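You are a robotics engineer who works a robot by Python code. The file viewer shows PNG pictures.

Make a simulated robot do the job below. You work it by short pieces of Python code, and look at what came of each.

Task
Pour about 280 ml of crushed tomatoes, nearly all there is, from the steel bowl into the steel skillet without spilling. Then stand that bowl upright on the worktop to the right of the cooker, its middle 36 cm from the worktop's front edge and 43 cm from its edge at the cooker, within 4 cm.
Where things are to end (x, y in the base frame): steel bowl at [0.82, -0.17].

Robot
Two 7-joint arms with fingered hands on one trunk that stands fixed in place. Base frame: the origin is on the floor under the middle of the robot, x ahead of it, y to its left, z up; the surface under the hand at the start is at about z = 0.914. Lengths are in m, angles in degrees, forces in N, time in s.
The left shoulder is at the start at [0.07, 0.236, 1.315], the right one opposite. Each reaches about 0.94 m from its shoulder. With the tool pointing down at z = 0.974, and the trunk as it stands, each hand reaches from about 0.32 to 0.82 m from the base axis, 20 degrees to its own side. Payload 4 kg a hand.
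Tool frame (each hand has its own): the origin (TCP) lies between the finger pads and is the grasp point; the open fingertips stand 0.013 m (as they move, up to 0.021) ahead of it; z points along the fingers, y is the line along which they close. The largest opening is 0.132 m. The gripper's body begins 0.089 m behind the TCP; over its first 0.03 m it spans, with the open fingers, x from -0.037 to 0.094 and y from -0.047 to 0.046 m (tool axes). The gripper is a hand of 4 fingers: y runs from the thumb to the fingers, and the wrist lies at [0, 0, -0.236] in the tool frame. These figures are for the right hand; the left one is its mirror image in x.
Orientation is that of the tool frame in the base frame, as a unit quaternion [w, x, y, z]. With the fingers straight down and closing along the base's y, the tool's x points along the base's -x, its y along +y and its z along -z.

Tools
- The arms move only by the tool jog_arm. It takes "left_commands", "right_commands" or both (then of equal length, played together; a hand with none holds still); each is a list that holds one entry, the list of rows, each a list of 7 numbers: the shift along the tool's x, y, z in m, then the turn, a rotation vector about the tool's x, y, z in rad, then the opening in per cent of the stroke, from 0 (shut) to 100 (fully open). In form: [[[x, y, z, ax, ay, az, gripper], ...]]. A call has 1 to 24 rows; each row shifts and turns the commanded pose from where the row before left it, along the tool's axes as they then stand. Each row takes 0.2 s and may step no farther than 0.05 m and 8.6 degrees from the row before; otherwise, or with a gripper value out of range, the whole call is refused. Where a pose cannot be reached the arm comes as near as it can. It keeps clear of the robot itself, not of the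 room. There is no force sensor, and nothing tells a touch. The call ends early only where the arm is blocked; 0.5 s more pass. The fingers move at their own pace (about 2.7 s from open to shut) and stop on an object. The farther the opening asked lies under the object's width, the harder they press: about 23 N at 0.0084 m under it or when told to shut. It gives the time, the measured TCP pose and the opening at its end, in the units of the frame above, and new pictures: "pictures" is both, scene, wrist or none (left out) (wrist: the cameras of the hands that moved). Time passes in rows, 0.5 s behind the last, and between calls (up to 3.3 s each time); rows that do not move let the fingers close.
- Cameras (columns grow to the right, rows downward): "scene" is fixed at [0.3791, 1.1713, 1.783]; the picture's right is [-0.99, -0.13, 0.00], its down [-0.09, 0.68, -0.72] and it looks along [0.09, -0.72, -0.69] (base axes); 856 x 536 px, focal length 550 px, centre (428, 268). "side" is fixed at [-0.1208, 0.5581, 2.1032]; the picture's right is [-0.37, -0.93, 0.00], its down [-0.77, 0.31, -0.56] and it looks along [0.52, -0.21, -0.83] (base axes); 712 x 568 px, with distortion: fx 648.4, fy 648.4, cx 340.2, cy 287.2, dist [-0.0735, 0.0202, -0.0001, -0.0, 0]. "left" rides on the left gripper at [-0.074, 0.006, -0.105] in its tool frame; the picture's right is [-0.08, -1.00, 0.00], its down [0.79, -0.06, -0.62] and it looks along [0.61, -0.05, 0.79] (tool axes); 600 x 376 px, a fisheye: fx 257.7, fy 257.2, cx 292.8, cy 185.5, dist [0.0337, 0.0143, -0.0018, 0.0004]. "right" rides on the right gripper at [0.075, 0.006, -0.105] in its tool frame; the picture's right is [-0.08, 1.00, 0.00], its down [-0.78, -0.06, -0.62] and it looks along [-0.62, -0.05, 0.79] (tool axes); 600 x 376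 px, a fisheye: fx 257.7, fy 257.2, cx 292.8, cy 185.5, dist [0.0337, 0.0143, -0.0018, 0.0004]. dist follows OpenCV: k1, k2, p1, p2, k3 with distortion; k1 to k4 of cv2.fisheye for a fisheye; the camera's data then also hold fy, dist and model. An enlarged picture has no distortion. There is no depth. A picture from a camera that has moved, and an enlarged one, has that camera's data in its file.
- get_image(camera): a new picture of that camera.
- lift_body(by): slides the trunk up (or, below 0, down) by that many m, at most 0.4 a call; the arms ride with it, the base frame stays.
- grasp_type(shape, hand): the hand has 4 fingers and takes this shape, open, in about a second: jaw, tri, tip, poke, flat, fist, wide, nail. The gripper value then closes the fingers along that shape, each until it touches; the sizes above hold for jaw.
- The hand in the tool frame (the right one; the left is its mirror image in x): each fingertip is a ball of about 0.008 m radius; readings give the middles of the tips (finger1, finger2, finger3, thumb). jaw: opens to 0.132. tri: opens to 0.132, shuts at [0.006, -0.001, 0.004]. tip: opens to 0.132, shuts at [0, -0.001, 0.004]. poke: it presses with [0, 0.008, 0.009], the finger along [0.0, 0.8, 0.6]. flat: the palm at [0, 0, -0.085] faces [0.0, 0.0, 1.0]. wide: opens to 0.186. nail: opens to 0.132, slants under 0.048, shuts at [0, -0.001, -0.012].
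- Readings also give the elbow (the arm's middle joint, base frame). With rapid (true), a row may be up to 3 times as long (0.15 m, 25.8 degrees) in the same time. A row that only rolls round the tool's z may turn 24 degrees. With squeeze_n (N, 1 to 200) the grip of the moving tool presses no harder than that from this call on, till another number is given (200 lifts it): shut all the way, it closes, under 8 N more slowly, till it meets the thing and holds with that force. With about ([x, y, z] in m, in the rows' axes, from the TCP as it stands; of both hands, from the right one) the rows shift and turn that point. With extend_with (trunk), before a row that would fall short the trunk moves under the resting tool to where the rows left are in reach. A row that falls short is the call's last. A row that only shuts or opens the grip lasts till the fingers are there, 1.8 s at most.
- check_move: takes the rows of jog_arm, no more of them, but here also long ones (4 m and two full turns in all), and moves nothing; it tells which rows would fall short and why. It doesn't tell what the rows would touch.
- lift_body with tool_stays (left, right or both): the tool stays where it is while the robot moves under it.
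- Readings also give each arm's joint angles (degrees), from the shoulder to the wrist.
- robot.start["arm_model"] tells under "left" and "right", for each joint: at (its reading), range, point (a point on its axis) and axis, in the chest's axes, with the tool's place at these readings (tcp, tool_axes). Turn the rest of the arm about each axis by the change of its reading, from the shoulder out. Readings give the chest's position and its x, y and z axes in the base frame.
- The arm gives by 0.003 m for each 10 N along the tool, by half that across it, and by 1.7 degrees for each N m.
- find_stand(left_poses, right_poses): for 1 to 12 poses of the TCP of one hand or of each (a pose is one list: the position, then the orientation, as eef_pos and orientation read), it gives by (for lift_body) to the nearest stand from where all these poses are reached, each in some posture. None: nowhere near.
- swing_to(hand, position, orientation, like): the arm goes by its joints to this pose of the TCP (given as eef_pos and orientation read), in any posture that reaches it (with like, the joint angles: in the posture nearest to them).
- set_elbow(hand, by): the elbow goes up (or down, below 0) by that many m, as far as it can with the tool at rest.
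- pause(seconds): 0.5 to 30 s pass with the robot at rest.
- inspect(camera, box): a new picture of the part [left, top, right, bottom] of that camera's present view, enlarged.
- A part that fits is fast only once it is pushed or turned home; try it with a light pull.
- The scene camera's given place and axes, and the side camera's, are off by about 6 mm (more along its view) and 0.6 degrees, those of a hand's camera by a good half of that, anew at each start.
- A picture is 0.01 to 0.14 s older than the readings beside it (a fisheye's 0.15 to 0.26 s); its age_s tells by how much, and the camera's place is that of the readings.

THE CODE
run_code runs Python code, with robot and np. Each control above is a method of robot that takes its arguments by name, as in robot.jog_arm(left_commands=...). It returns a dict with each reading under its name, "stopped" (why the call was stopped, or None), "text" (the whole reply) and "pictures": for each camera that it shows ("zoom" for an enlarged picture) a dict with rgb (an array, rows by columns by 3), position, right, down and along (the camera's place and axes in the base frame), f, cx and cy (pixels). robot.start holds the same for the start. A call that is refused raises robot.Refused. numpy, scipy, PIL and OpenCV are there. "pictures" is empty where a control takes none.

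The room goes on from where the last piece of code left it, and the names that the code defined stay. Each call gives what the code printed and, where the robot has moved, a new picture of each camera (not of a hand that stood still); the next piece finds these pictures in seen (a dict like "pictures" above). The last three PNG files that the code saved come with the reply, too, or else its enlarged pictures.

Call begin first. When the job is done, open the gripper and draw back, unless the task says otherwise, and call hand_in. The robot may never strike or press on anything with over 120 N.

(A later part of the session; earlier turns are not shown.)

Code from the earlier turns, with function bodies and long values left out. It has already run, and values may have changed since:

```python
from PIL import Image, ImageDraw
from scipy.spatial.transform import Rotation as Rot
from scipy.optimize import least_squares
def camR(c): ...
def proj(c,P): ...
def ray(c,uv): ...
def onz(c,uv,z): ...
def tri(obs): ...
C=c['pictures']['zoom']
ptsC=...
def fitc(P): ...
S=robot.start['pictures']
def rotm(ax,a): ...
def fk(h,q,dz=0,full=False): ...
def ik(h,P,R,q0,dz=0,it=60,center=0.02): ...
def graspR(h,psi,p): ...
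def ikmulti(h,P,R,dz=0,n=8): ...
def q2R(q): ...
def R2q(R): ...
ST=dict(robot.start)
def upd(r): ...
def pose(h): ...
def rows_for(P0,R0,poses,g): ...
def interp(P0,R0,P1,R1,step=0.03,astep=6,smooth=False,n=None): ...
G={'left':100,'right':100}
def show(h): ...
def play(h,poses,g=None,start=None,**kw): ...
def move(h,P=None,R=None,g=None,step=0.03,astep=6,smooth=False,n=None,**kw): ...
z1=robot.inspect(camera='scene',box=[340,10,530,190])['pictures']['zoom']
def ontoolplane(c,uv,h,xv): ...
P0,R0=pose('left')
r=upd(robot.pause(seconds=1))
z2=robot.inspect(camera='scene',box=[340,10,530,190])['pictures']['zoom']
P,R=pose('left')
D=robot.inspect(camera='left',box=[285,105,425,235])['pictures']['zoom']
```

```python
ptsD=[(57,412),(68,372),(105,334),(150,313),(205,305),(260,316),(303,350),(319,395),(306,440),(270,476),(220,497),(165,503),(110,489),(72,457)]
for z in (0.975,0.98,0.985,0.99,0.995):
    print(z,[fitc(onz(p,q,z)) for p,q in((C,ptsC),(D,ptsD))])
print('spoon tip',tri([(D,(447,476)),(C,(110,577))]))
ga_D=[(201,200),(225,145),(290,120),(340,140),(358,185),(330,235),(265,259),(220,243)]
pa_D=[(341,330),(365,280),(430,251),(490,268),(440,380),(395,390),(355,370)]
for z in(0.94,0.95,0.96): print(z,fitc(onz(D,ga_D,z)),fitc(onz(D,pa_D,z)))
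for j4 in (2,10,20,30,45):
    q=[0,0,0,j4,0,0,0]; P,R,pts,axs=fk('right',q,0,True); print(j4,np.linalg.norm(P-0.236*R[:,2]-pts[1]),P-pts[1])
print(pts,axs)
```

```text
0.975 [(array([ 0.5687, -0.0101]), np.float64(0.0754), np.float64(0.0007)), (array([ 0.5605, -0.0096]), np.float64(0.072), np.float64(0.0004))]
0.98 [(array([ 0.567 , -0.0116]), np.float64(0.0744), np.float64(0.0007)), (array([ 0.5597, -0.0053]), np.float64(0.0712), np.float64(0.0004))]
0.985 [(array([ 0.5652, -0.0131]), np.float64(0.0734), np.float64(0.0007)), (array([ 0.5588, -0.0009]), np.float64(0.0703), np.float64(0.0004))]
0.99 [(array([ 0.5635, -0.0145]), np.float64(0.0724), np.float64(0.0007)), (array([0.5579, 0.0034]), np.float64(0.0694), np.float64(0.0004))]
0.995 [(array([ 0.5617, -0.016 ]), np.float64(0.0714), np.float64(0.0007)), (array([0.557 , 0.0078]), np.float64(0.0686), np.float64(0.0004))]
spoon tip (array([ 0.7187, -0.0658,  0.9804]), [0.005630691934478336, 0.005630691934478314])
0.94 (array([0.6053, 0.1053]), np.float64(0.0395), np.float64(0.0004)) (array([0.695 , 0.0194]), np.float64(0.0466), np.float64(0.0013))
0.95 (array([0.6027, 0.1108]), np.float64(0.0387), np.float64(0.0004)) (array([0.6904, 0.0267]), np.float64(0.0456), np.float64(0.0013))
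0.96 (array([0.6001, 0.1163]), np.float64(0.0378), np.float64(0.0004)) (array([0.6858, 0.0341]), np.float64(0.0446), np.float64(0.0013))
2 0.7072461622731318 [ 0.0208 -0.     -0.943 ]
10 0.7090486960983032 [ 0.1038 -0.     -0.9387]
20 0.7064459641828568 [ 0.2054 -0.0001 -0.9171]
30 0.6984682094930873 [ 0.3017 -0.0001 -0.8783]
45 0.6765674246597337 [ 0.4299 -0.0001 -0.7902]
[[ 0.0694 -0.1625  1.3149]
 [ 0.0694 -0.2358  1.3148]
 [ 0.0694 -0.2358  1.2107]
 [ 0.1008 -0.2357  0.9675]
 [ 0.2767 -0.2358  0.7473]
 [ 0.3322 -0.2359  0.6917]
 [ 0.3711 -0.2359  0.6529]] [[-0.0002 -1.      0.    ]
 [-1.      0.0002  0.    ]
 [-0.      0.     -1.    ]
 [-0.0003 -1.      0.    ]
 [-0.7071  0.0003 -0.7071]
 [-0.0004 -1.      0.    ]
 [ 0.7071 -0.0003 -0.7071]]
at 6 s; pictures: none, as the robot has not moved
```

```python
SK=np.array([0.562,0.472,1.008]); UP=np.array([0,0,1.])
def dirv(a): return np.array([np.cos(np.radians(a)),np.sin(np.radians(a)),0.])
def pourpose(h,lip,d,alpha,p,th,hr=0.027,Rr=0.073,back=0.005):
    psi=d-alpha; R0=graspR(h,psi,p); T=rotm(np.cross(UP,dirv(d)),np.radians(th))
    off=-back*dirv(psi)-(Rr*dirv(d)+hr*UP)
    return lip+T@off,T@R0
def scan(h,d,alpha,p,dz,lip,ths=(0,20,40,60,80,100,115),q0=None):
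    q=np.array(q0 if q0 is not None else [80,-15,-80,50,0,0,90.]); res=[]
    for th in ths:
        L=lip+UP*(0.05*max(0,1-th/70))
        P,R=pourpose(h,L,d,alpha,p,th); q,e,m=ik(h,P,R,q,dz,it=40); res.append((e,m,q))
    return res
for alpha in (90,75,60):
  for psi in (60,70,80):
    for dz in (-0.05,-0.15):
        d=psi+alpha; lip=SK+[0,0,0.03]-0.025*dirv(d)-0.01*dirv(psi)
        res=scan('right',d,alpha,6,dz,lip)
        print(alpha,psi,dz,'err',[round(1000*r[0]) for r in res],'m',[round(r[1]) for r in res],res[0][2].round(),res[-1][2].round())
```

```text
90 60 -0.05 err [0, 0, 0, 0, 0, 0, 0] m [4, 6, 7, 7, 6, 5, 3] [ 51. -19. -59.  54.  -8. -10. 125.] [ 65. -20. -93.  62.  20. -23.  38.]
90 60 -0.15 err [0, 0, 0, 0, 0, 0, 0] m [4, 6, 8, 8, 8, 6, 5] [ 58. -19. -54.  61. -15. -20. 130.] [ 80. -18. -91.  69.  11. -32.  52.]
90 70 -0.05 err [13, 0, 0, 0, 0, 0, 0] m [0, 1, 3, 5, 6, 6, 6] [ 61. -23. -58.  35. -18.   8. 127.] [ 66. -17. -90.  59.  12.  -9.  41.]
90 70 -0.15 err [0, 0, 0, 0, 0, 0, 0] m [1, 3, 5, 7, 8, 8, 7] [ 66. -22. -52.  45. -25.  -3. 131.] [ 79. -16. -89.  66.   6. -16.  53.]
90 80 -0.05 err [213, 210, 203, 1194, 1239, 1288, 1328] m [0, 0, 0, 0, 0, 0, 0] [ 72. -23. -94.   2.  -0.  43. 164.] [ -66.  -23. -147.    2.   84.   13.  172.]
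90 80 -0.15 err [134, 73, 26, 0, 0, 0, 0] m [0, 0, 0, 2, 5, 6, 7] [ 81. -23. -65.  14. -25.  27. 141.] [ 80. -16. -88.  59.   3.   0.  55.]
75 60 -0.05 err [0, 0, 0, 0, 0, 28, 92] m [8, 10, 10, 8, 4, 0, 0] [ 47. -15. -59.  63.  -9. -14. 124.] [ 75. -23. -95.  62.   4. -58.  56.]
75 60 -0.15 err [0, 0, 0, 0, 0, 40, 94] m [7, 9, 9, 7, 3, 0, 0] [ 54. -16. -54.  70. -16. -24. 130.] [ 86. -23. -83.  64. -16. -61.  68.]
75 70 -0.05 err [0, 0, 0, 0, 0, 0, 11] m [5, 7, 9, 8, 6, 2, 0] [ 55. -18. -56.  48. -20.   1. 126.] [ 75. -23. -93.  65.   2. -46.  54.]
75 70 -0.15 err [0, 0, 0, 0, 0, 0, 14] m [6, 7, 8, 8, 5, 2, 0] [ 61. -17. -51.  56. -26.  -8. 132.] [ 89. -23. -85.  67. -17. -47.  70.]
75 80 -0.05 err [54, 0, 0, 0, 0, 0, 0] m [0, 0, 4, 6, 6, 5, 3] [ 71. -23. -79.  20. -13.  31. 147.] [ 75. -20. -91.  65.  -2. -33.  53.]
75 80 -0.15 err [5, 0, 0, 0, 0, 0, 0] m [0, 2, 4, 6, 6, 5, 3] [ 74. -23. -55.  31. -32.  16. 133.] [ 89. -20. -86.  68. -15. -34.  68.]
60 60 -0.05 err [0, 0, 0, 0, 95, 210, 286] m [12, 12, 9, 2, 0, 0, 0] [ 44. -11. -59.  72.  -9. -17. 124.] [ 71. -23. -80.  52.  -6. -84.  54.]
60 60 -0.15 err [0, 0, 0, 16, 147, 249, 306] m [10, 9, 6, 0, 0, 0, 0] [ 51. -13. -54.  78. -16. -27. 130.] [ 79. -23. -67.  54. -12. -90.  50.]
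60 70 -0.05 err [0, 0, 0, 0, 43, 151, 215] m [10, 11, 9, 5, 0, 0, 0] [ 51. -13. -56.  59. -21.  -4. 126.] [ 72. -23. -79.  55. -13. -74.  55.]
60 70 -0.15 err [0, 0, 0, 0, 80, 194, 246] m [9, 10, 7, 2, 0, 0, 0] [ 58. -14. -51.  66. -28. -12. 133.] [ 81. -23. -64.  55. -30. -78.  61.]
60 80 -0.05 err [0, 0, 0, 0, 6, 95, 148] m [4, 7, 7, 4, 0, 0, 0] [ 63. -19. -58.  36. -29.  17. 127.] [ 75. -23. -79.  57. -22. -62.  60.]
60 80 -0.15 err [0, 0, 0, 0, 36, 127, 183] m [6, 7, 6, 3, 0, 0, 0] [ 68. -17. -51.  46. -35.   7. 132.] [ 90. -23. -70.  54. -45. -59.  78.]
at 6 s; pictures: none, as the robot has not moved
```

```python
zl=dirv(20); xl=dirv(-70); RL=np.stack([xl,np.cross(zl,xl),zl],1)
for P in ([0.28,0.62,1.28],[0.30,0.66,1.22]):
    o=ikmulti('left',P,RL,0,10)
    for m,q in o[:4]: print('L',P,round(m),q.round(),fk('left',q,0,True)[2][3])
for P in ([0.47,-0.09,1.10],[0.45,-0.11,0.96],[0.565,-0.013,0.957]):
  for dz in (0,-0.1):
    q,e,m=ik('right',np.array(P),graspR('right',40,6),[10,20,-20,110,-30,-20,120],dz); print(P,dz,q.round(),round(e,4),round(m),fk('right',q,dz,True)[2][3])
```

```text
L [0.28, 0.62, 1.28] 6 [ -31.   19.  103.  138.  -64.    1. -105.] [-0.0991  0.3792  1.0456]
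L [0.28, 0.62, 1.28] 6 [ -35.   18.  102.  138.  -58.    2. -104.] [-0.1204  0.374   1.0573]
L [0.3, 0.66, 1.22] 16 [ -34.   16.   90.  128.  -52.    1. -119.] [-0.1106  0.3631  1.0449]
L [0.3, 0.66, 1.22] 11 [  42.  136. -114.  127.   66.   -2.  -92.] [-0.0961  0.4959  1.4771]
L [0.3, 0.66, 1.22] 11 [  43.  136. -114.  127.   66.   -2.  -92.] [-0.098   0.4952  1.4761]
[0.47, -0.09, 1.1] 0 [-20.  31.  -3. 142. -27. -19. 127.] 0.0 2 [-0.0017 -0.4123  1.0226]
[0.47, -0.09, 1.1] -0.1 [ -4.  35.   4. 144. -44. -29. 155.] 0.0767 0 [ 0.0801 -0.436   0.9295]
[0.45, -0.11, 0.96] 0 [-29.  30.  -8. 124. -18.   3. 110.] 0.0 20 [-0.0526 -0.4053  1.0355]
[0.45, -0.11, 0.96] -0.1 [-29.  32.  -0. 139. -24. -10. 121.] 0.0 5 [-0.0453 -0.4177  0.9403]
[0.565, -0.013, 0.957] 0 [ -5.  17. -21. 108. -18.  -8. 105.] 0.0 36 [ 0.0678 -0.328   0.9785]
[0.565, -0.013, 0.957] -0.1 [ -2.  17. -18. 121. -24. -22. 114.] 0.0 23 [ 0.0888 -0.3306  0.8798]
at 6 s; pictures: none, as the robot has not moved
```

```python
r=upd(robot.grasp_type(shape='jaw',hand='left')); G['left']=100
try:
    r=upd(robot.swing_to(hand='left',position=[0.29,0.66,1.26],orientation=R2q(RL),like=[-34,16,90,130,-55,1,-115])); show('left')
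except robot.Refused as e: print('refused',e)
try:
    r=upd(robot.swing_to(hand='right',position=[0.48,-0.085,1.12],orientation=R2q(graspR('right',40,15)),like=[-10,30,-5,135,-30,-30,130])); show('right')
except robot.Refused as e: print('refused',e)
```

```text
left t 12.2 pos [0.2899, 0.6609, 1.259] ori [-0.578, 0.579, -0.408, 0.406] w 0.1315 q [32.9, 141.7, -110.8, 129.1, 71.0, -1.1, -85.4] elbow [-0.0767, 0.4746, 1.5257] chest [0.0027, 0.0011, 1.3139] stopped None
refused it found no way there; nothing moved
at 12 s; pictures: scene, left, side
```

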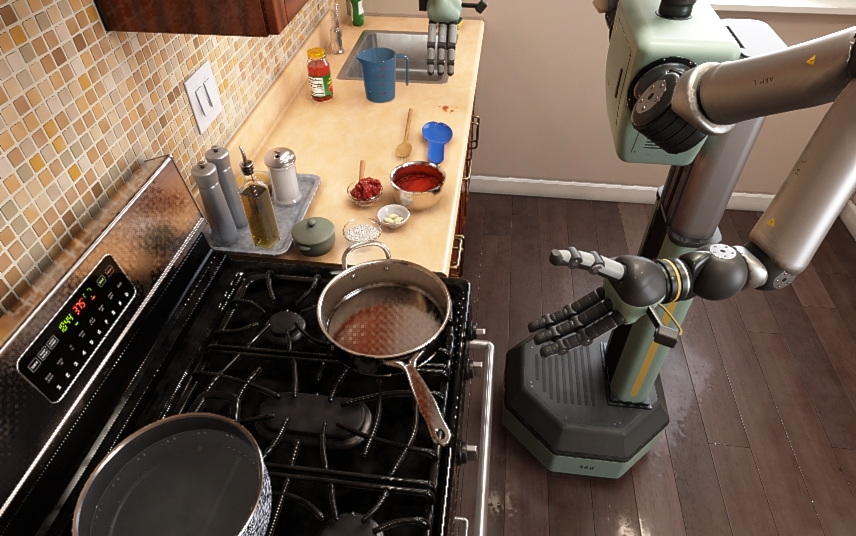

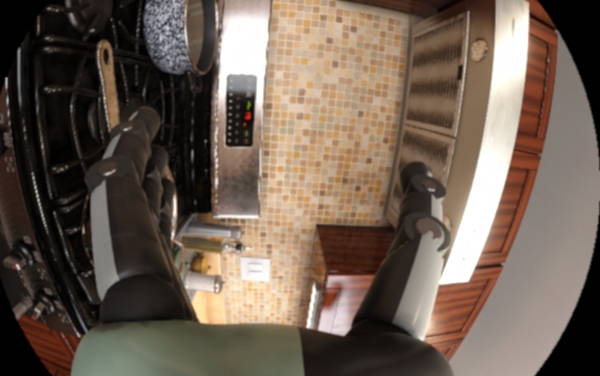

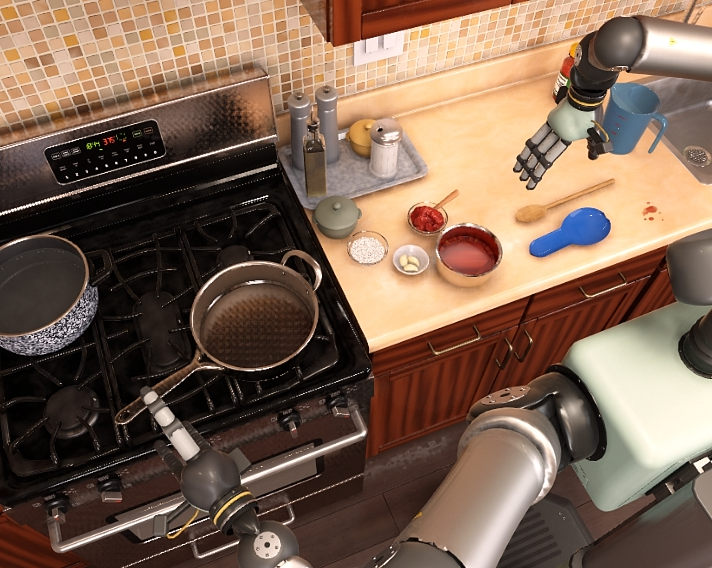

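```python
REF={k:seen[k] for k in seen}
done=False
for P,psi,p in (([0.58,-0.2,1.22],20,30),([0.60,-0.25,1.22],0,45),([0.55,-0.15,1.22],40,45),([0.55,-0.25,1.25],60,60)):
    q,e,m=ik('right',np.array(P),graspR('right',psi,p),[10,30,-20,120,-30,-50,130]); print(P,psi,p,q.round(),round(e,4),round(m))
    try:
        r=upd(robot.swing_to(hand='right',position=P,orientation=R2q(graspR('right',psi,p)),like=[float(v) for v in q])); show('right'); break
    except robot.Refused as e: print('refused',e)
```

```text
[0.58, -0.2, 1.22] 20 30 [ 50.  50. -19. 134. -84. -35. 172.] 0.2052 0
right t 19.4 pos [0.5812, -0.2004, 1.2202] ori [-0.087, 0.854, 0.151, 0.49] w 0.1319 q [-23.0, 125.5, 25.1, 136.4, -22.7, -24.3, -135.9] elbow [0.1825, -0.5128, 1.4994] chest [0.0012, 0.0006, 1.3149] stopped None
at 19 s; pictures: scene, right, side
```

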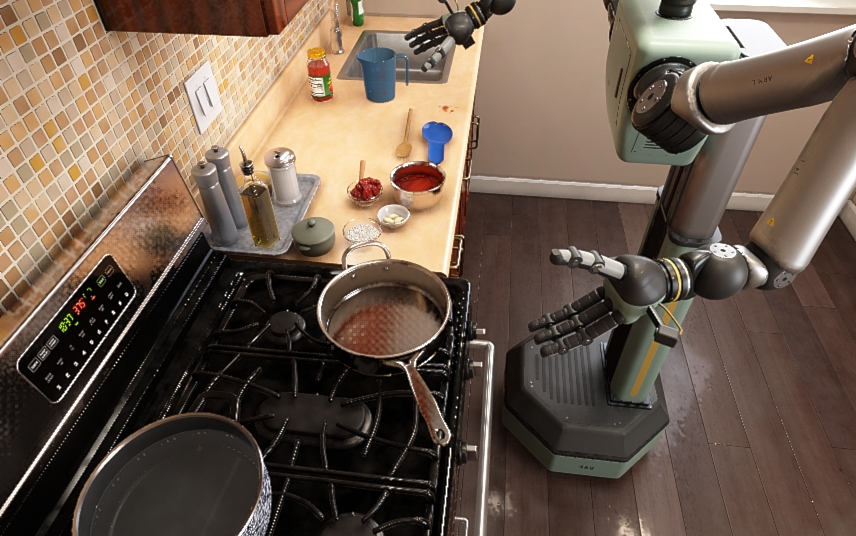

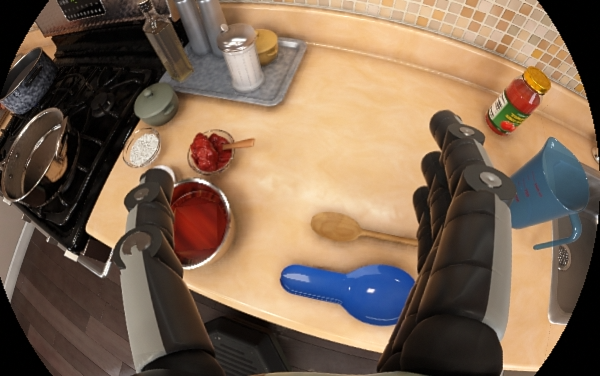

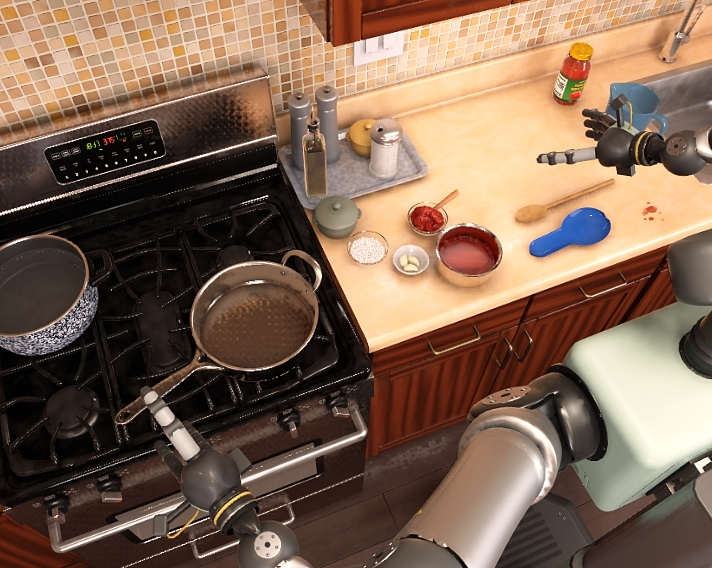

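```python
E=seen['right']
for P,psi,p in (([0.62,-0.18,1.2],20,5),([0.65,-0.2,1.2],10,0),([0.6,-0.1,1.2],30,0)):
    q,e,m=ik('right',np.array(P),graspR('right',psi,p),[0,20,-10,120,-30,-20,120]); print(P,psi,p,q.round(),round(e,4),round(m))
    try:
        r=upd(robot.swing_to(hand='right',position=P,orientation=R2q(graspR('right',psi,p)),like=[float(v) for v in q])); show('right'); break
    except robot.Refused as e: print('refused',e)
```

```text
[0.62, -0.18, 1.2] 20 5 [  9.  17.   6. 131. -41. -42. 135.] 0.0 13
right t 25.7 pos [0.6193, -0.1805, 1.1996] ori [-0.117, 0.726, 0.127, 0.665] w 0.1319 q [32.9, 65.9, -46.7, 132.5, 5.8, -38.1, 155.6] elbow [0.1762, -0.5449, 1.1901] chest [0.0017, 0.0008, 1.3151] stopped None
at 26 s; pictures: scene, right, side
```

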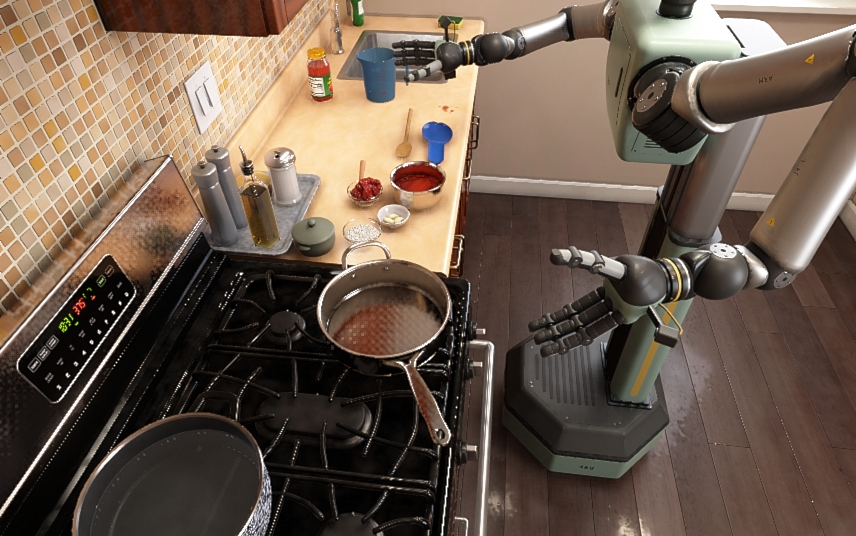

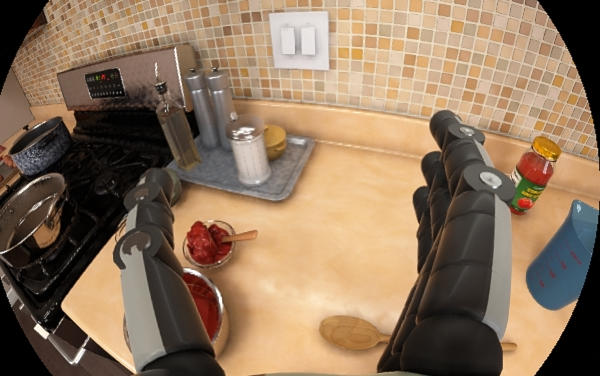

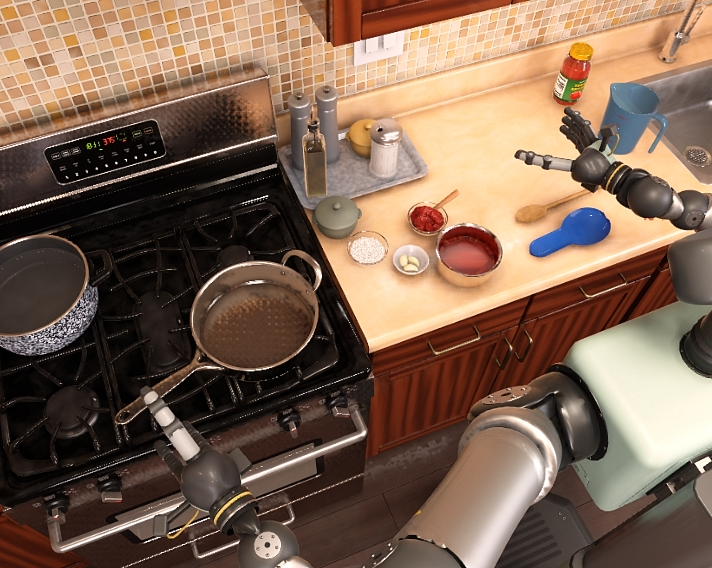

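```python
r=upd(robot.set_elbow(hand='right',by=-0.15)); show('right')
r=upd(robot.grasp_type(shape='wide',hand='right')); G['right']=100
r=move('right',[0.52,-0.055,1.10],graspR('right',38,10))
r=upd(robot.pause(seconds=0.5))
V1=robot.get_image(camera='right')['pictures']['right']
uv=proj(V1,[0.565,-0.013,0.96])[0]; print(uv)
V1z=robot.inspect(camera='right',box=[int(uv[0]-110),int(uv[1]-110),int(uv[0]+110),min(376,int(uv[1]+110))])['pictures']['zoom']
```

```text
right t 27.5 pos [0.6212, -0.1793, 1.1991] ori [-0.116, 0.726, 0.127, 0.666] w 0.1319 q [9.7, 36.2, -6.4, 132.2, -24.0, -39.3, 142.7] elbow [0.1487, -0.4384, 1.0404] chest [0.0022, 0.001, 1.3138] stopped None
right t 30.2 pos [0.5208, -0.0575, 1.1006] ori [-0.209, 0.726, 0.248, 0.607] w 0.1837 q [-3.8, 32.4, -16.4, 136.5, -22.7, -30.9, 130.3] elbow [0.0788, -0.4149, 1.0144] chest [0.0017, 0.0013, 1.3138] stopped None
[295.7408 223.2013]
at 31 s; pictures: scene, right, side, 030_zoom.png
```

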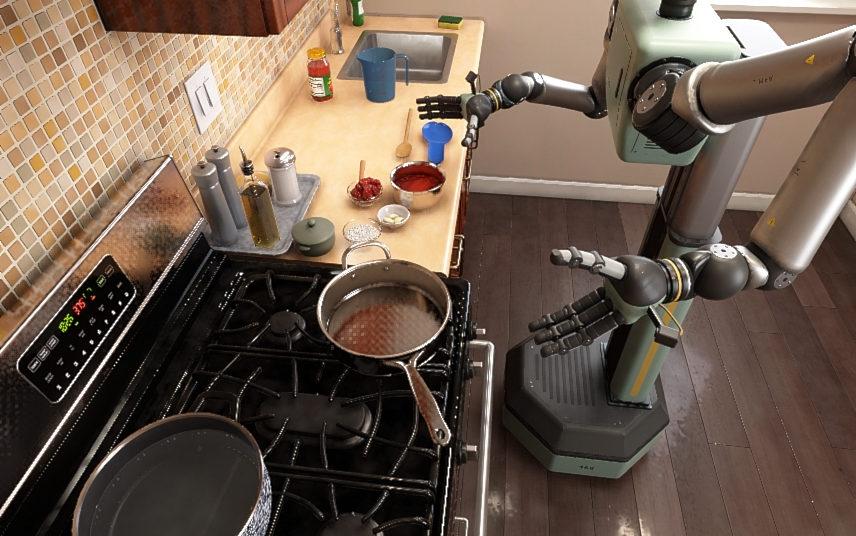

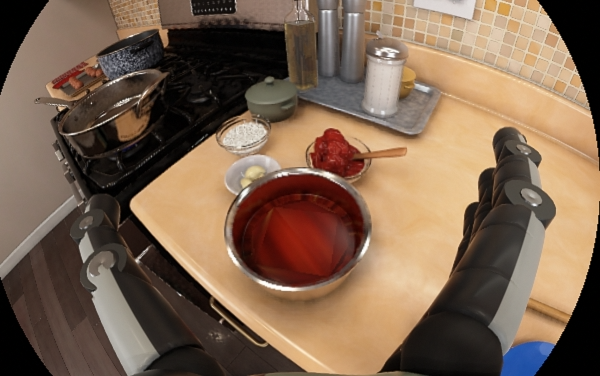

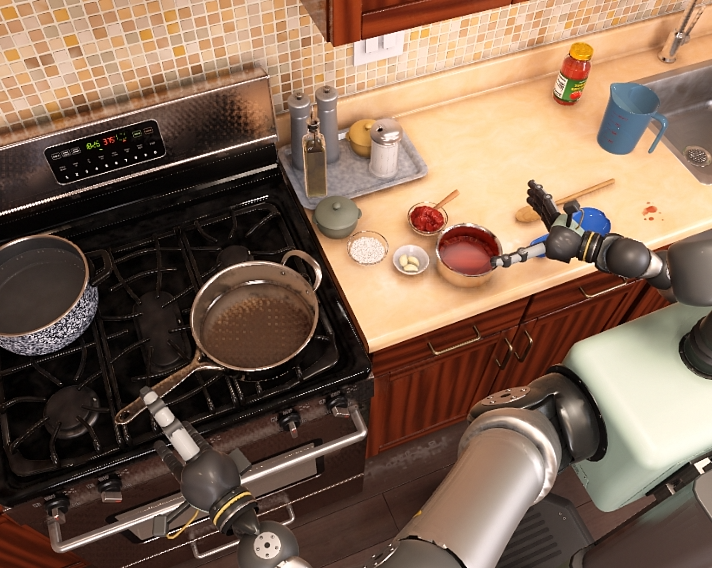

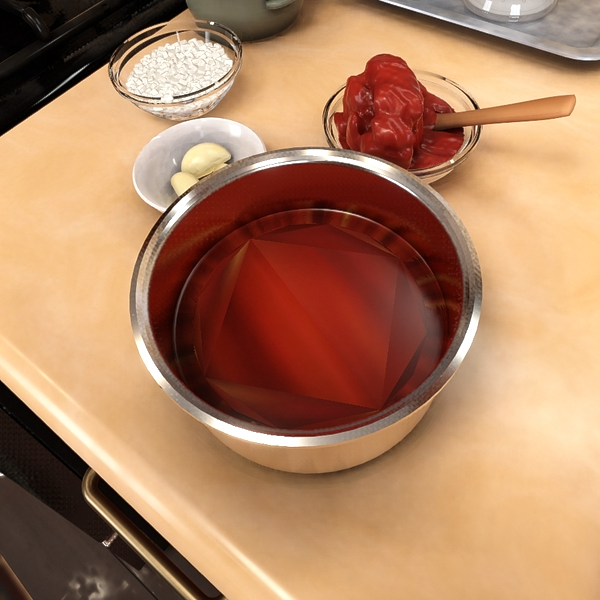

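```python
r=move('right',[0.43,-0.12,1.0],graspR('right',38,5))
r=upd(robot.pause(seconds=0.5))
V2=robot.get_image(camera='right')['pictures']['right']
uv=proj(V2,[0.565,-0.013,0.95])[0]; print(uv)
V2z=robot.inspect(camera='right',box=[int(uv[0]-100),int(uv[1]-75),int(uv[0]+100),min(376,int(uv[1]+75))])['pictures']['zoom']
```

```text
right t 32.8 pos [0.4283, -0.1184, 0.9997] ori [-0.22, 0.698, 0.243, 0.637] w 0.1837 q [-35.4, 36.0, -8.3, 132.4, -9.9, 0.4, 112.3] elbow [-0.0669, -0.438, 1.0657] chest [-0.0005, 0.0014, 1.3139] stopped None
[296.2106 107.5317]
at 33 s; pictures: scene, right, side, 035_zoom.png
```

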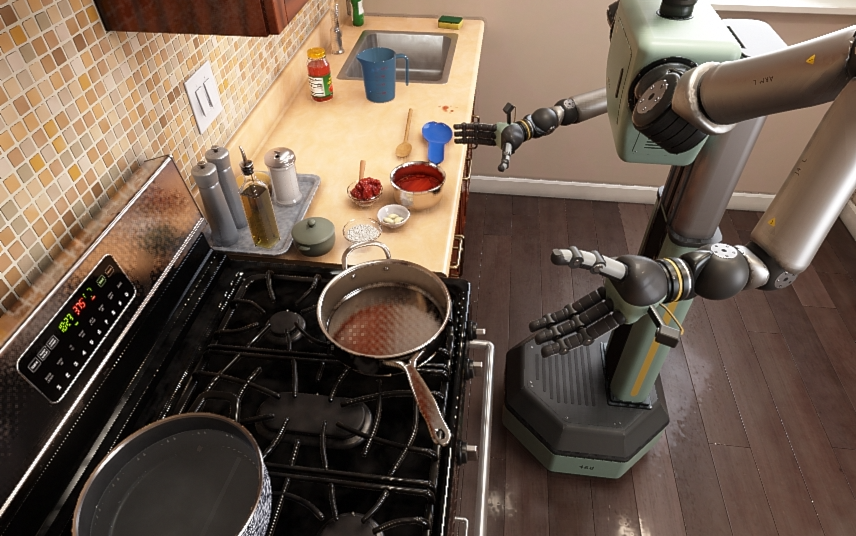

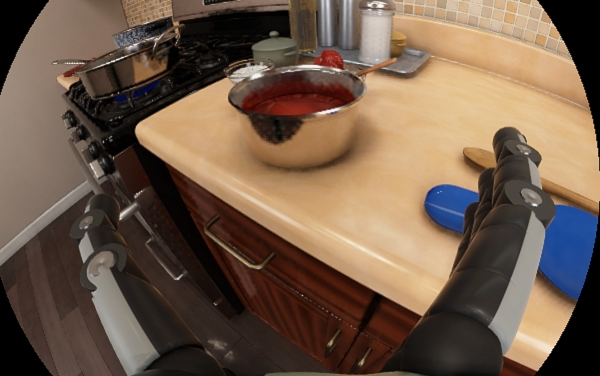

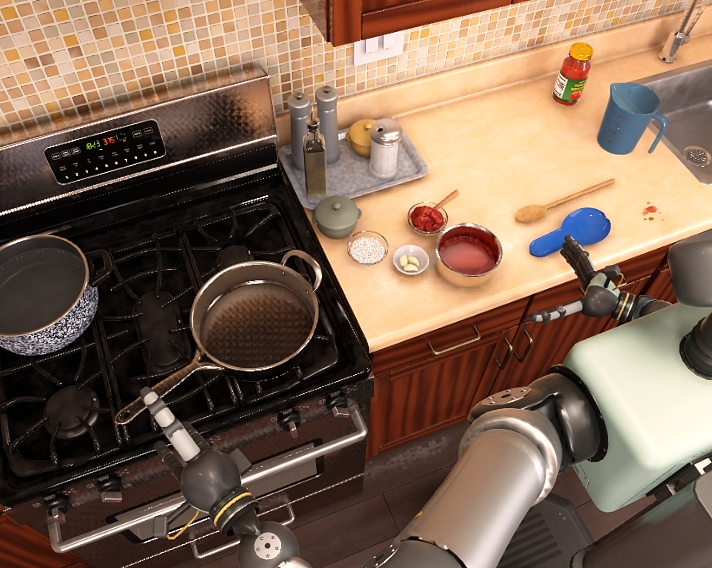

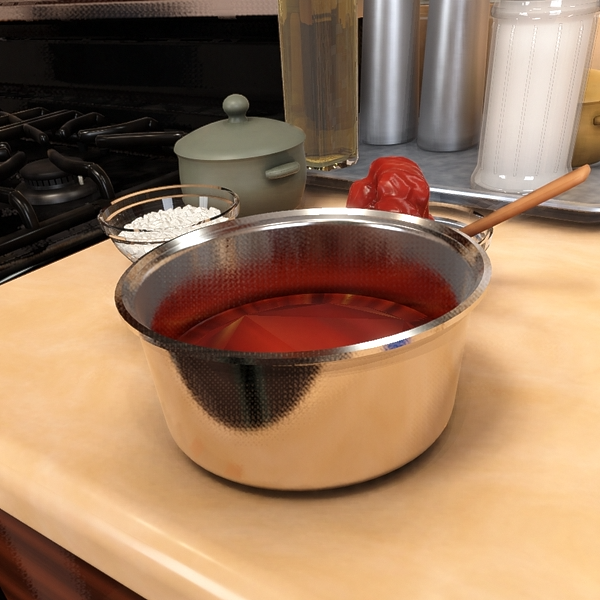

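```python
p1=[(130,300),(140,250),(175,200),(235,160),(305,147),(380,160),(440,197),(472,245),(483,295),(465,358),(410,414),(350,439),(290,447),(220,431),(165,390),(138,345)]
p2=[(115,295),(130,268),(175,239),(250,214),(330,207),(410,214),(470,238),(492,270),(475,303),(430,332),(360,354),(280,362),(200,354),(140,329)]
def res(x):
    out=[]
    for c_,p in((V1z,p1),(V2z,p2),(C,ptsC)):
        P=onz(c_,p,x[2]); out+=list(np.hypot(P[:,0]-x[0],P[:,1]-x[1])-x[3])
    return out
s=least_squares(res,[0.565,-0.013,0.98,0.073]); print(s.x,np.std(s.fun))
for z in (0.975,0.98,0.985): print(z,[fitc(onz(c_,p,z)) for c_,p in((V1z,p1),(V2z,p2),(C,ptsC))])
BC=s.x.copy()
def wallr(c_,uv,ctr):
    d=ray(c_,uv)[0]; o=c_['position']; t=((ctr[:2]-o[:2])@d[:2])/(d[:2]@d[:2]); P=o+t*d
    return round(np.linalg.norm(P[:2]-ctr[:2]),4),round(P[2],4)
for uv in [(140,338),(153,380),(168,425),(182,452),(467,320),(461,360),(455,400),(445,432)]: print(uv,wallr(V2z,uv,BC))
bot=[(200,466),(250,486),(310,491),(370,481),(420,456)]
for z in(0.916,0.92,0.925): P=onz(V2z,bot,z); print(z,np.hypot(*(P[:,:2]-BC[:2]).T))
l1=[(174,330),(190,275),(240,226),(310,208),(380,225),(430,270),(448,320)]
l2=[(180,338),(230,309),(320,292),(390,300),(432,317)]
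for z in(0.935,0.94,0.945,0.95):
    print(z,np.hypot(*(onz(V1z,l1,z)[:,:2]-BC[:2]).T),np.hypot(*(onz(V2z,l2,z)[:,:2]-BC[:2]).T))
print('rest end',tri([(V2,(426,200)),(E,(281,277))]),tri([(V2,(426,200)),(S['right'],(268,78))]))
print('paste spoon tip',tri([(V1z,(574,104)),(V2z,(588,171)),(C,(110,577))]))
print('corner',tri([(V1,(131,203)),(V2,(137,127)),(S['right'],(501,39))]))
print('wood spoon tip',tri([(V2,(463,151)),(E,(311,221)),(S['right'],(265,131))]))
```

```text
[ 0.5647 -0.0154  0.9775  0.075 ] 0.003274430483643149
0.975 [(array([ 0.5619, -0.0178]), np.float64(0.0753), np.float64(0.0005)), (array([ 0.5711, -0.0121]), np.float64(0.077), np.float64(0.0009)), (array([ 0.5687, -0.0101]), np.float64(0.0754), np.float64(0.0007))]
0.98 [(array([ 0.5593, -0.0201]), np.float64(0.0736), np.float64(0.0005)), (array([ 0.561 , -0.0201]), np.float64(0.0733), np.float64(0.0008)), (array([ 0.567 , -0.0116]), np.float64(0.0744), np.float64(0.0007))]
0.985 [(array([ 0.5568, -0.0224]), np.float64(0.0718), np.float64(0.0005)), (array([ 0.5509, -0.0281]), np.float64(0.0697), np.float64(0.0008)), (array([ 0.5652, -0.0131]), np.float64(0.0734), np.float64(0.0007))]
(140, 338) (np.float64(0.068), np.float64(0.9617))
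(153, 380) (np.float64(0.0669), np.float64(0.9421))
(168, 425) (np.float64(0.0652), np.float64(0.9184))
(182, 452) (np.float64(0.0617), np.float64(0.9019))
(467, 320) (np.float64(0.0687), np.float64(0.9588))
(461, 360) (np.float64(0.0682), np.float64(0.9411))
(455, 400) (np.float64(0.0676), np.float64(0.9215))
(445, 432) (np.float64(0.0648), np.float64(0.9039))
0.916 [0.0648 0.0657 0.0666 0.067  0.0666]
0.92 [0.0679 0.0702 0.0714 0.0715 0.0698]
0.925 [0.0722 0.0758 0.0775 0.0772 0.0742]
0.935 [0.0655 0.0646 0.0643 0.0636 0.0636 0.0653 0.0673] [0.0696 0.0737 0.077  0.0754 0.0736]
0.94 [0.0644 0.0621 0.0605 0.0594 0.0602 0.0635 0.0667] [0.0631 0.0634 0.0654 0.0659 0.067 ]
0.945 [0.0635 0.0598 0.0567 0.0553 0.057  0.0618 0.0663] [0.0578 0.0536 0.0538 0.057  0.0615]
0.95 [0.0628 0.0576 0.053  0.0511 0.0538 0.0603 0.066 ] [0.054  0.0445 0.0422 0.049  0.0575]
rest end (array([ 0.5284, -0.1772,  0.9255]), [0.0014932276308753372, 0.0014932276308752992]) (array([ 0.546 , -0.1762,  0.9087]), [0.002151426878764504, 0.0021514268787645578])
paste spoon tip (array([ 0.7263, -0.0716,  0.9781]), [0.004739303964834542, 0.002097126519734522, 0.005796179511134915])
corner (array([0.4624, 0.2735, 0.9014]), [0.00399189809958894, 0.0030902119070433547, 0.0032073715982139576])
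wood spoon tip (array([ 0.6345, -0.1936,  0.9234]), [0.003898831690749672, 0.0047689501606288905, 0.006830995831516557])
at 33 s; pictures: none, as the robot has not moved
```

```python
def chk(h,poses,g=None):
    P0,R0=pose(h); rows=rows_for(P0,R0,poses,G[h] if g is None else g)
    r=robot.check_move(**{h+'_commands':[rows]}); return r['text']
PL=np.array([0.29,0.66,1.28]); RL2=graspR('left',-10,0)
print(ik('left',PL,RL2,ST['left_joint angles']))
print(chk('left',[(PL,RL2)]))
r=move('left',PL,RL2,astep=8)
r=move('right',[0.50,-0.066,1.04],graspR('right',38,8))
r=upd(robot.lift_body(by=-0.1,tool_stays='right')); show('right'); show('left')
```

```text
(array([  48.623 ,  136.421 , -107.6565,  102.4661,   67.4695,   37.0982, -155.9641]), np.float64(5.371009882039549e-16), np.float64(10.579043290113077))
every row is in reach
left fingertips at the last pose, as now bent (base frame): [[0.309, 0.731, 1.302], [0.309, 0.731, 1.279], [0.309, 0.731, 1.256], [0.282, 0.584, 1.279]]
left t 36.7 pos [0.2924, 0.6585, 1.2799] ori [0.705, 0.06, 0.704, -0.062] w 0.1315 q [43.5, 135.2, -107.9, 102.3, 73.0, 34.4, -154.4] elbow [-0.0917, 0.5004, 1.4751] chest [-0.0006, 0.0017, 1.3141] stopped None
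right t 38.1 pos [0.5014, -0.0637, 1.04] ori [-0.215, 0.713, 0.246, 0.621] w 0.1838 q [-15.0, 30.2, -15.9, 131.4, -15.8, -18.2, 117.4] elbow [0.0174, -0.4036, 1.0138] chest [0.0014, 0.0024, 1.314] stopped None
right t 40.2 pos [0.5015, -0.0642, 1.0395] ori [-0.215, 0.713, 0.246, 0.621] w 0.1838 q [-4.6, 35.3, -13.1, 142.3, -24.1, -31.6, 135.6] elbow [0.0792, -0.4323, 0.9266] chest [0.001, 0.0022, 1.2169] stopped None
left t 40.2 pos [0.293, 0.6585, 1.1807] ori [0.705, 0.06, 0.704, -0.062] w 0.1315 q [44.0, 135.2, -108.2, 102.2, 72.7, 34.6, -154.6] elbow [-0.0929, 0.5035, 1.3729] chest [0.001, 0.0022, 1.2169] stopped None
at 40 s; pictures: scene, right, left, side
```

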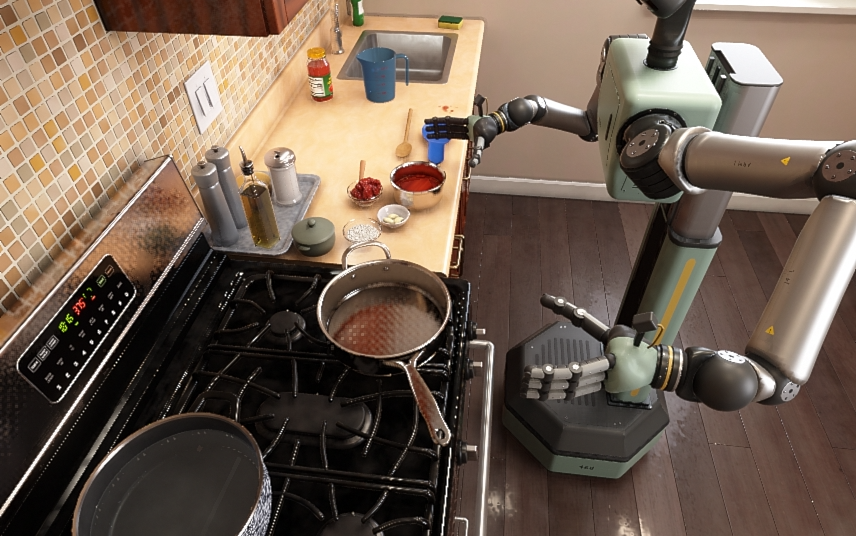

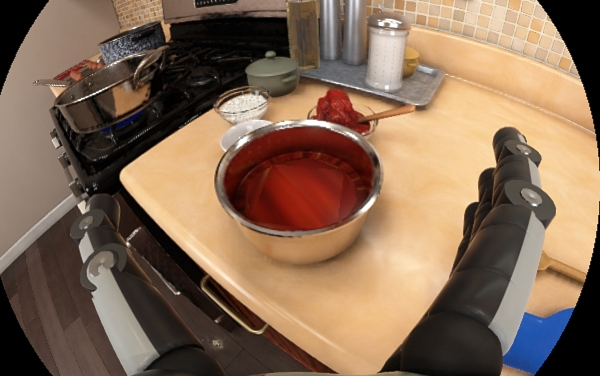

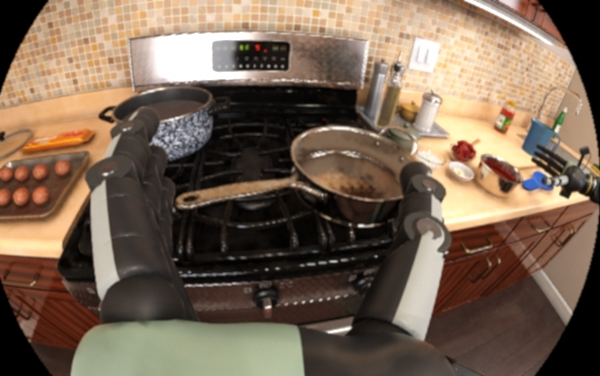

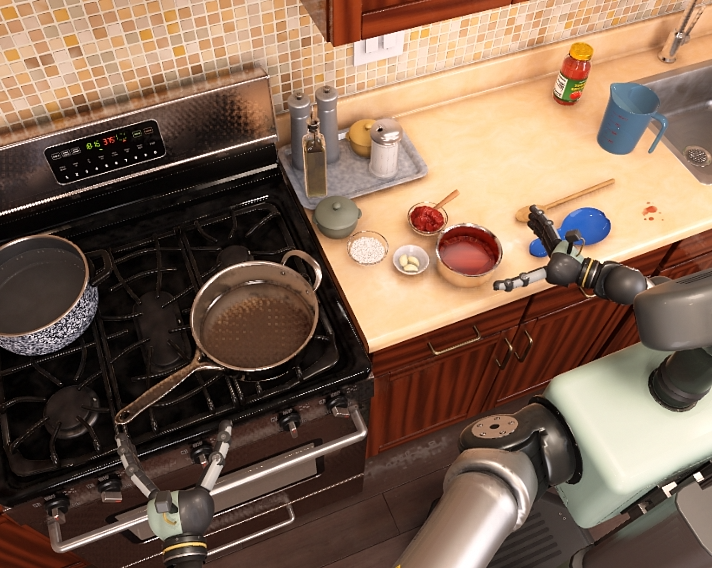

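```python
r=move('left',[0.29,0.66,1.2],graspR('left',-25,0),astep=8)
B0=np.array([0.5625,-0.017]); PSI=38; PIT=8
RG=graspR('right',PSI,PIT); PG=np.r_[B0,0.953]-0.007*dirv(PSI)
for alpha,psi,offd,offh in ((80,64,0.025,0.01),(80,62,0.03,0.015),(85,60,0.025,0.01),(75,66,0.03,0.015)):
    d=psi+alpha; lip=SK+[0,0,0.03]-offd*dirv(d)-offh*dirv(psi)
    poses=[(PG,RG),(PG+[0,0,0.15],RG)]
    for th in (0,20,40,60,80,100,115):
        poses.append(pourpose('right',lip+UP*(0.06*max(0,1-th/70)),d,alpha,PIT,th,back=0.007))
    print(alpha,psi,chk('right',poses))
```

```text
left t 41.7 pos [0.2892, 0.661, 1.1986] ori [0.69, 0.152, 0.692, -0.149] w 0.1315 q [61.1, 130.0, -104.2, 87.2, 70.1, 57.4, -141.7] elbow [-0.1109, 0.5226, 1.3056] chest [0.0015, 0.0021, 1.2149] stopped None
80 64 every row is in reach
right fingertips at the last pose, as now bent (base frame): [[0.521, 0.49, 1.199], [0.536, 0.476, 1.209], [0.55, 0.461, 1.219], [0.58, 0.395, 1.028]]
80 62 every row is in reach
right fingertips at the last pose, as now bent (base frame): [[0.523, 0.484, 1.199], [0.538, 0.469, 1.209], [0.552, 0.454, 1.219], [0.579, 0.387, 1.028]]
85 60 every row is in reach
right fingertips at the last pose, as now bent (base frame): [[0.515, 0.483, 1.198], [0.53, 0.468, 1.208], [0.545, 0.454, 1.218], [0.587, 0.402, 1.025]]
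75 66 right hand would fall short: row 9 (row 9: joint 2 at its end (1 is at the shoulder); short by 0.006 m and 4.0 degrees; no clear posture reaches the last pose from here; it does with the tool turned by [-2.0, 7.0, 13.0] degrees about the base axes; with extend_with the robot looks for a place from which the rows are in reach)
right fingertips at the last pose, as now bent (base frame): [[0.531, 0.491, 1.198], [0.544, 0.476, 1.208], [0.558, 0.461, 1.219], [0.572, 0.381, 1.031]]
at 42 s; pictures: scene, left, side
```

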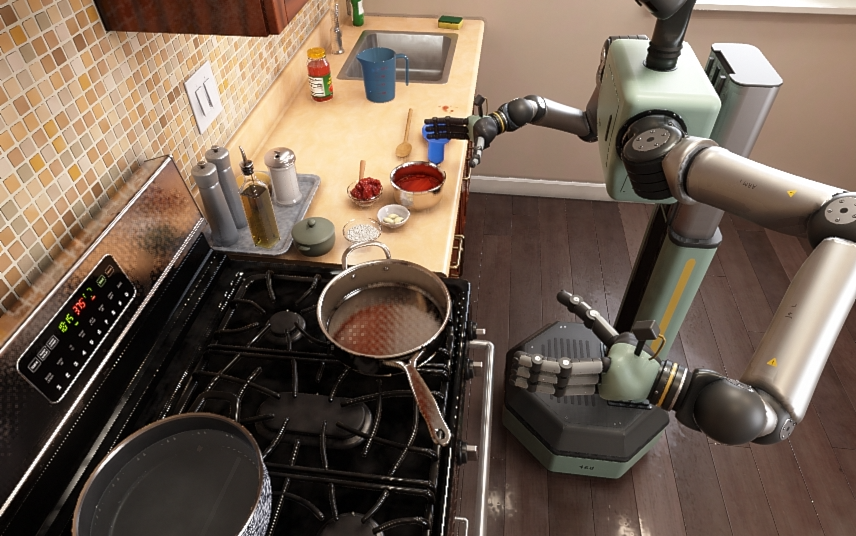

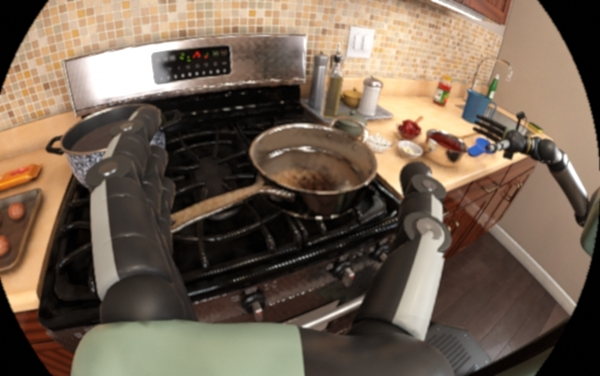

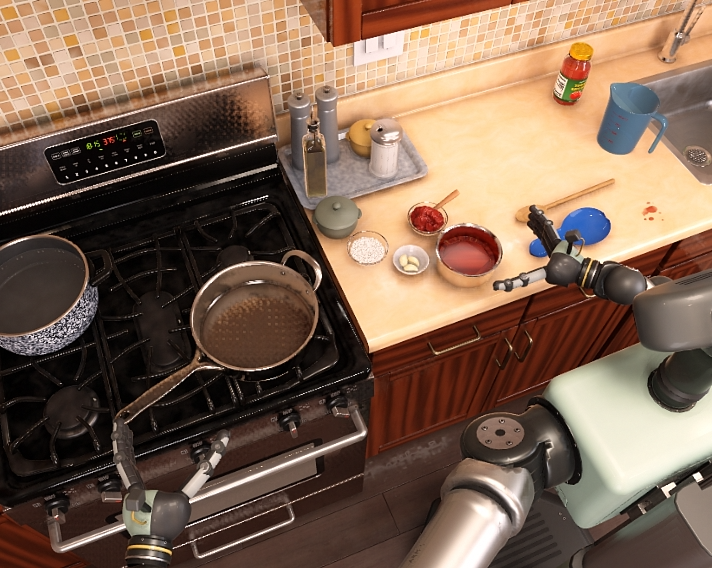

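```python
r=move('right',PG-0.025*dirv(PSI)+[0,0,0.07],RG,step=0.015)
r=move('right',PG-0.025*dirv(PSI)+[0,0,0.01],RG,step=0.01)
r=upd(robot.pause(seconds=0.5))
V3=robot.get_image(camera='right')['pictures']['right']
def circ(c,r,z,n=72):
    t=np.linspace(0,2*np.pi,n); return np.c_[c[0]+r*np.cos(t),c[1]+r*np.sin(t),np.full(n,z)]
def overlay(c,curves,name,scale=2):
    im=Image.fromarray(c['rgb']).resize((c['rgb'].shape[1]*scale,c['rgb'].shape[0]*scale),Image.LANCZOS); dr=ImageDraw.Draw(im)
    for P,col in curves:
        for u in (proj(c,P)+0.5)*scale: dr.ellipse([u[0]-1.5,u[1]-1.5,u[0]+1.5,u[1]+1.5],fill=col)
    im.save(name)
P,R=pose('right'); tips=P+np.array(ST['right_fingertips'])@R.T
overlay(V3,[(circ(B0,0.0735,0.98),'lime'),(tips,'cyan')],'ov.png')
def zoom(cam,P,w,h=None,save=None):
    c=seen[cam] if cam in('scene','side') else robot.get_image(camera=cam)['pictures'][cam]
    uv=proj(c,P)[0]; h=h or w*0.66; H,W=c['rgb'].shape[:2]
    box=[int(max(0,uv[0]-w/2)),int(max(0,uv[1]-h/2)),int(min(W,uv[0]+w/2)),int(min(H,uv[1]+h/2))]
    z=robot.inspect(camera=cam,box=box)['pictures']['zoom']
    if save: Image.fromarray(z['rgb']).save(save)
    return z
zoom('scene',[0.53,-0.04,0.96],170,save='zs.png'); zoom('side',[0.53,-0.05,0.96],200,save='zd.png')
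```

```text
right t 43.6 pos [0.5378, -0.0385, 1.0233] ori [-0.214, 0.713, 0.245, 0.621] w 0.1838 q [1.4, 29.3, -18.4, 134.9, -23.3, -32.6, 130.4] elbow [0.108, -0.3974, 0.9067] chest [0.0017, 0.0024, 1.2148] stopped None
right t 45.5 pos [0.5371, -0.0356, 0.9631] ori [-0.216, 0.712, 0.246, 0.621] w 0.1838 q [-4.8, 26.6, -20.2, 128.7, -17.3, -24.9, 119.4] elbow [0.0736, -0.3832, 0.8966] chest [0.0017, 0.0025, 1.2149] stopped None
at 46 s; pictures: scene, right, side, ov.png, zs.png, zd.png
```

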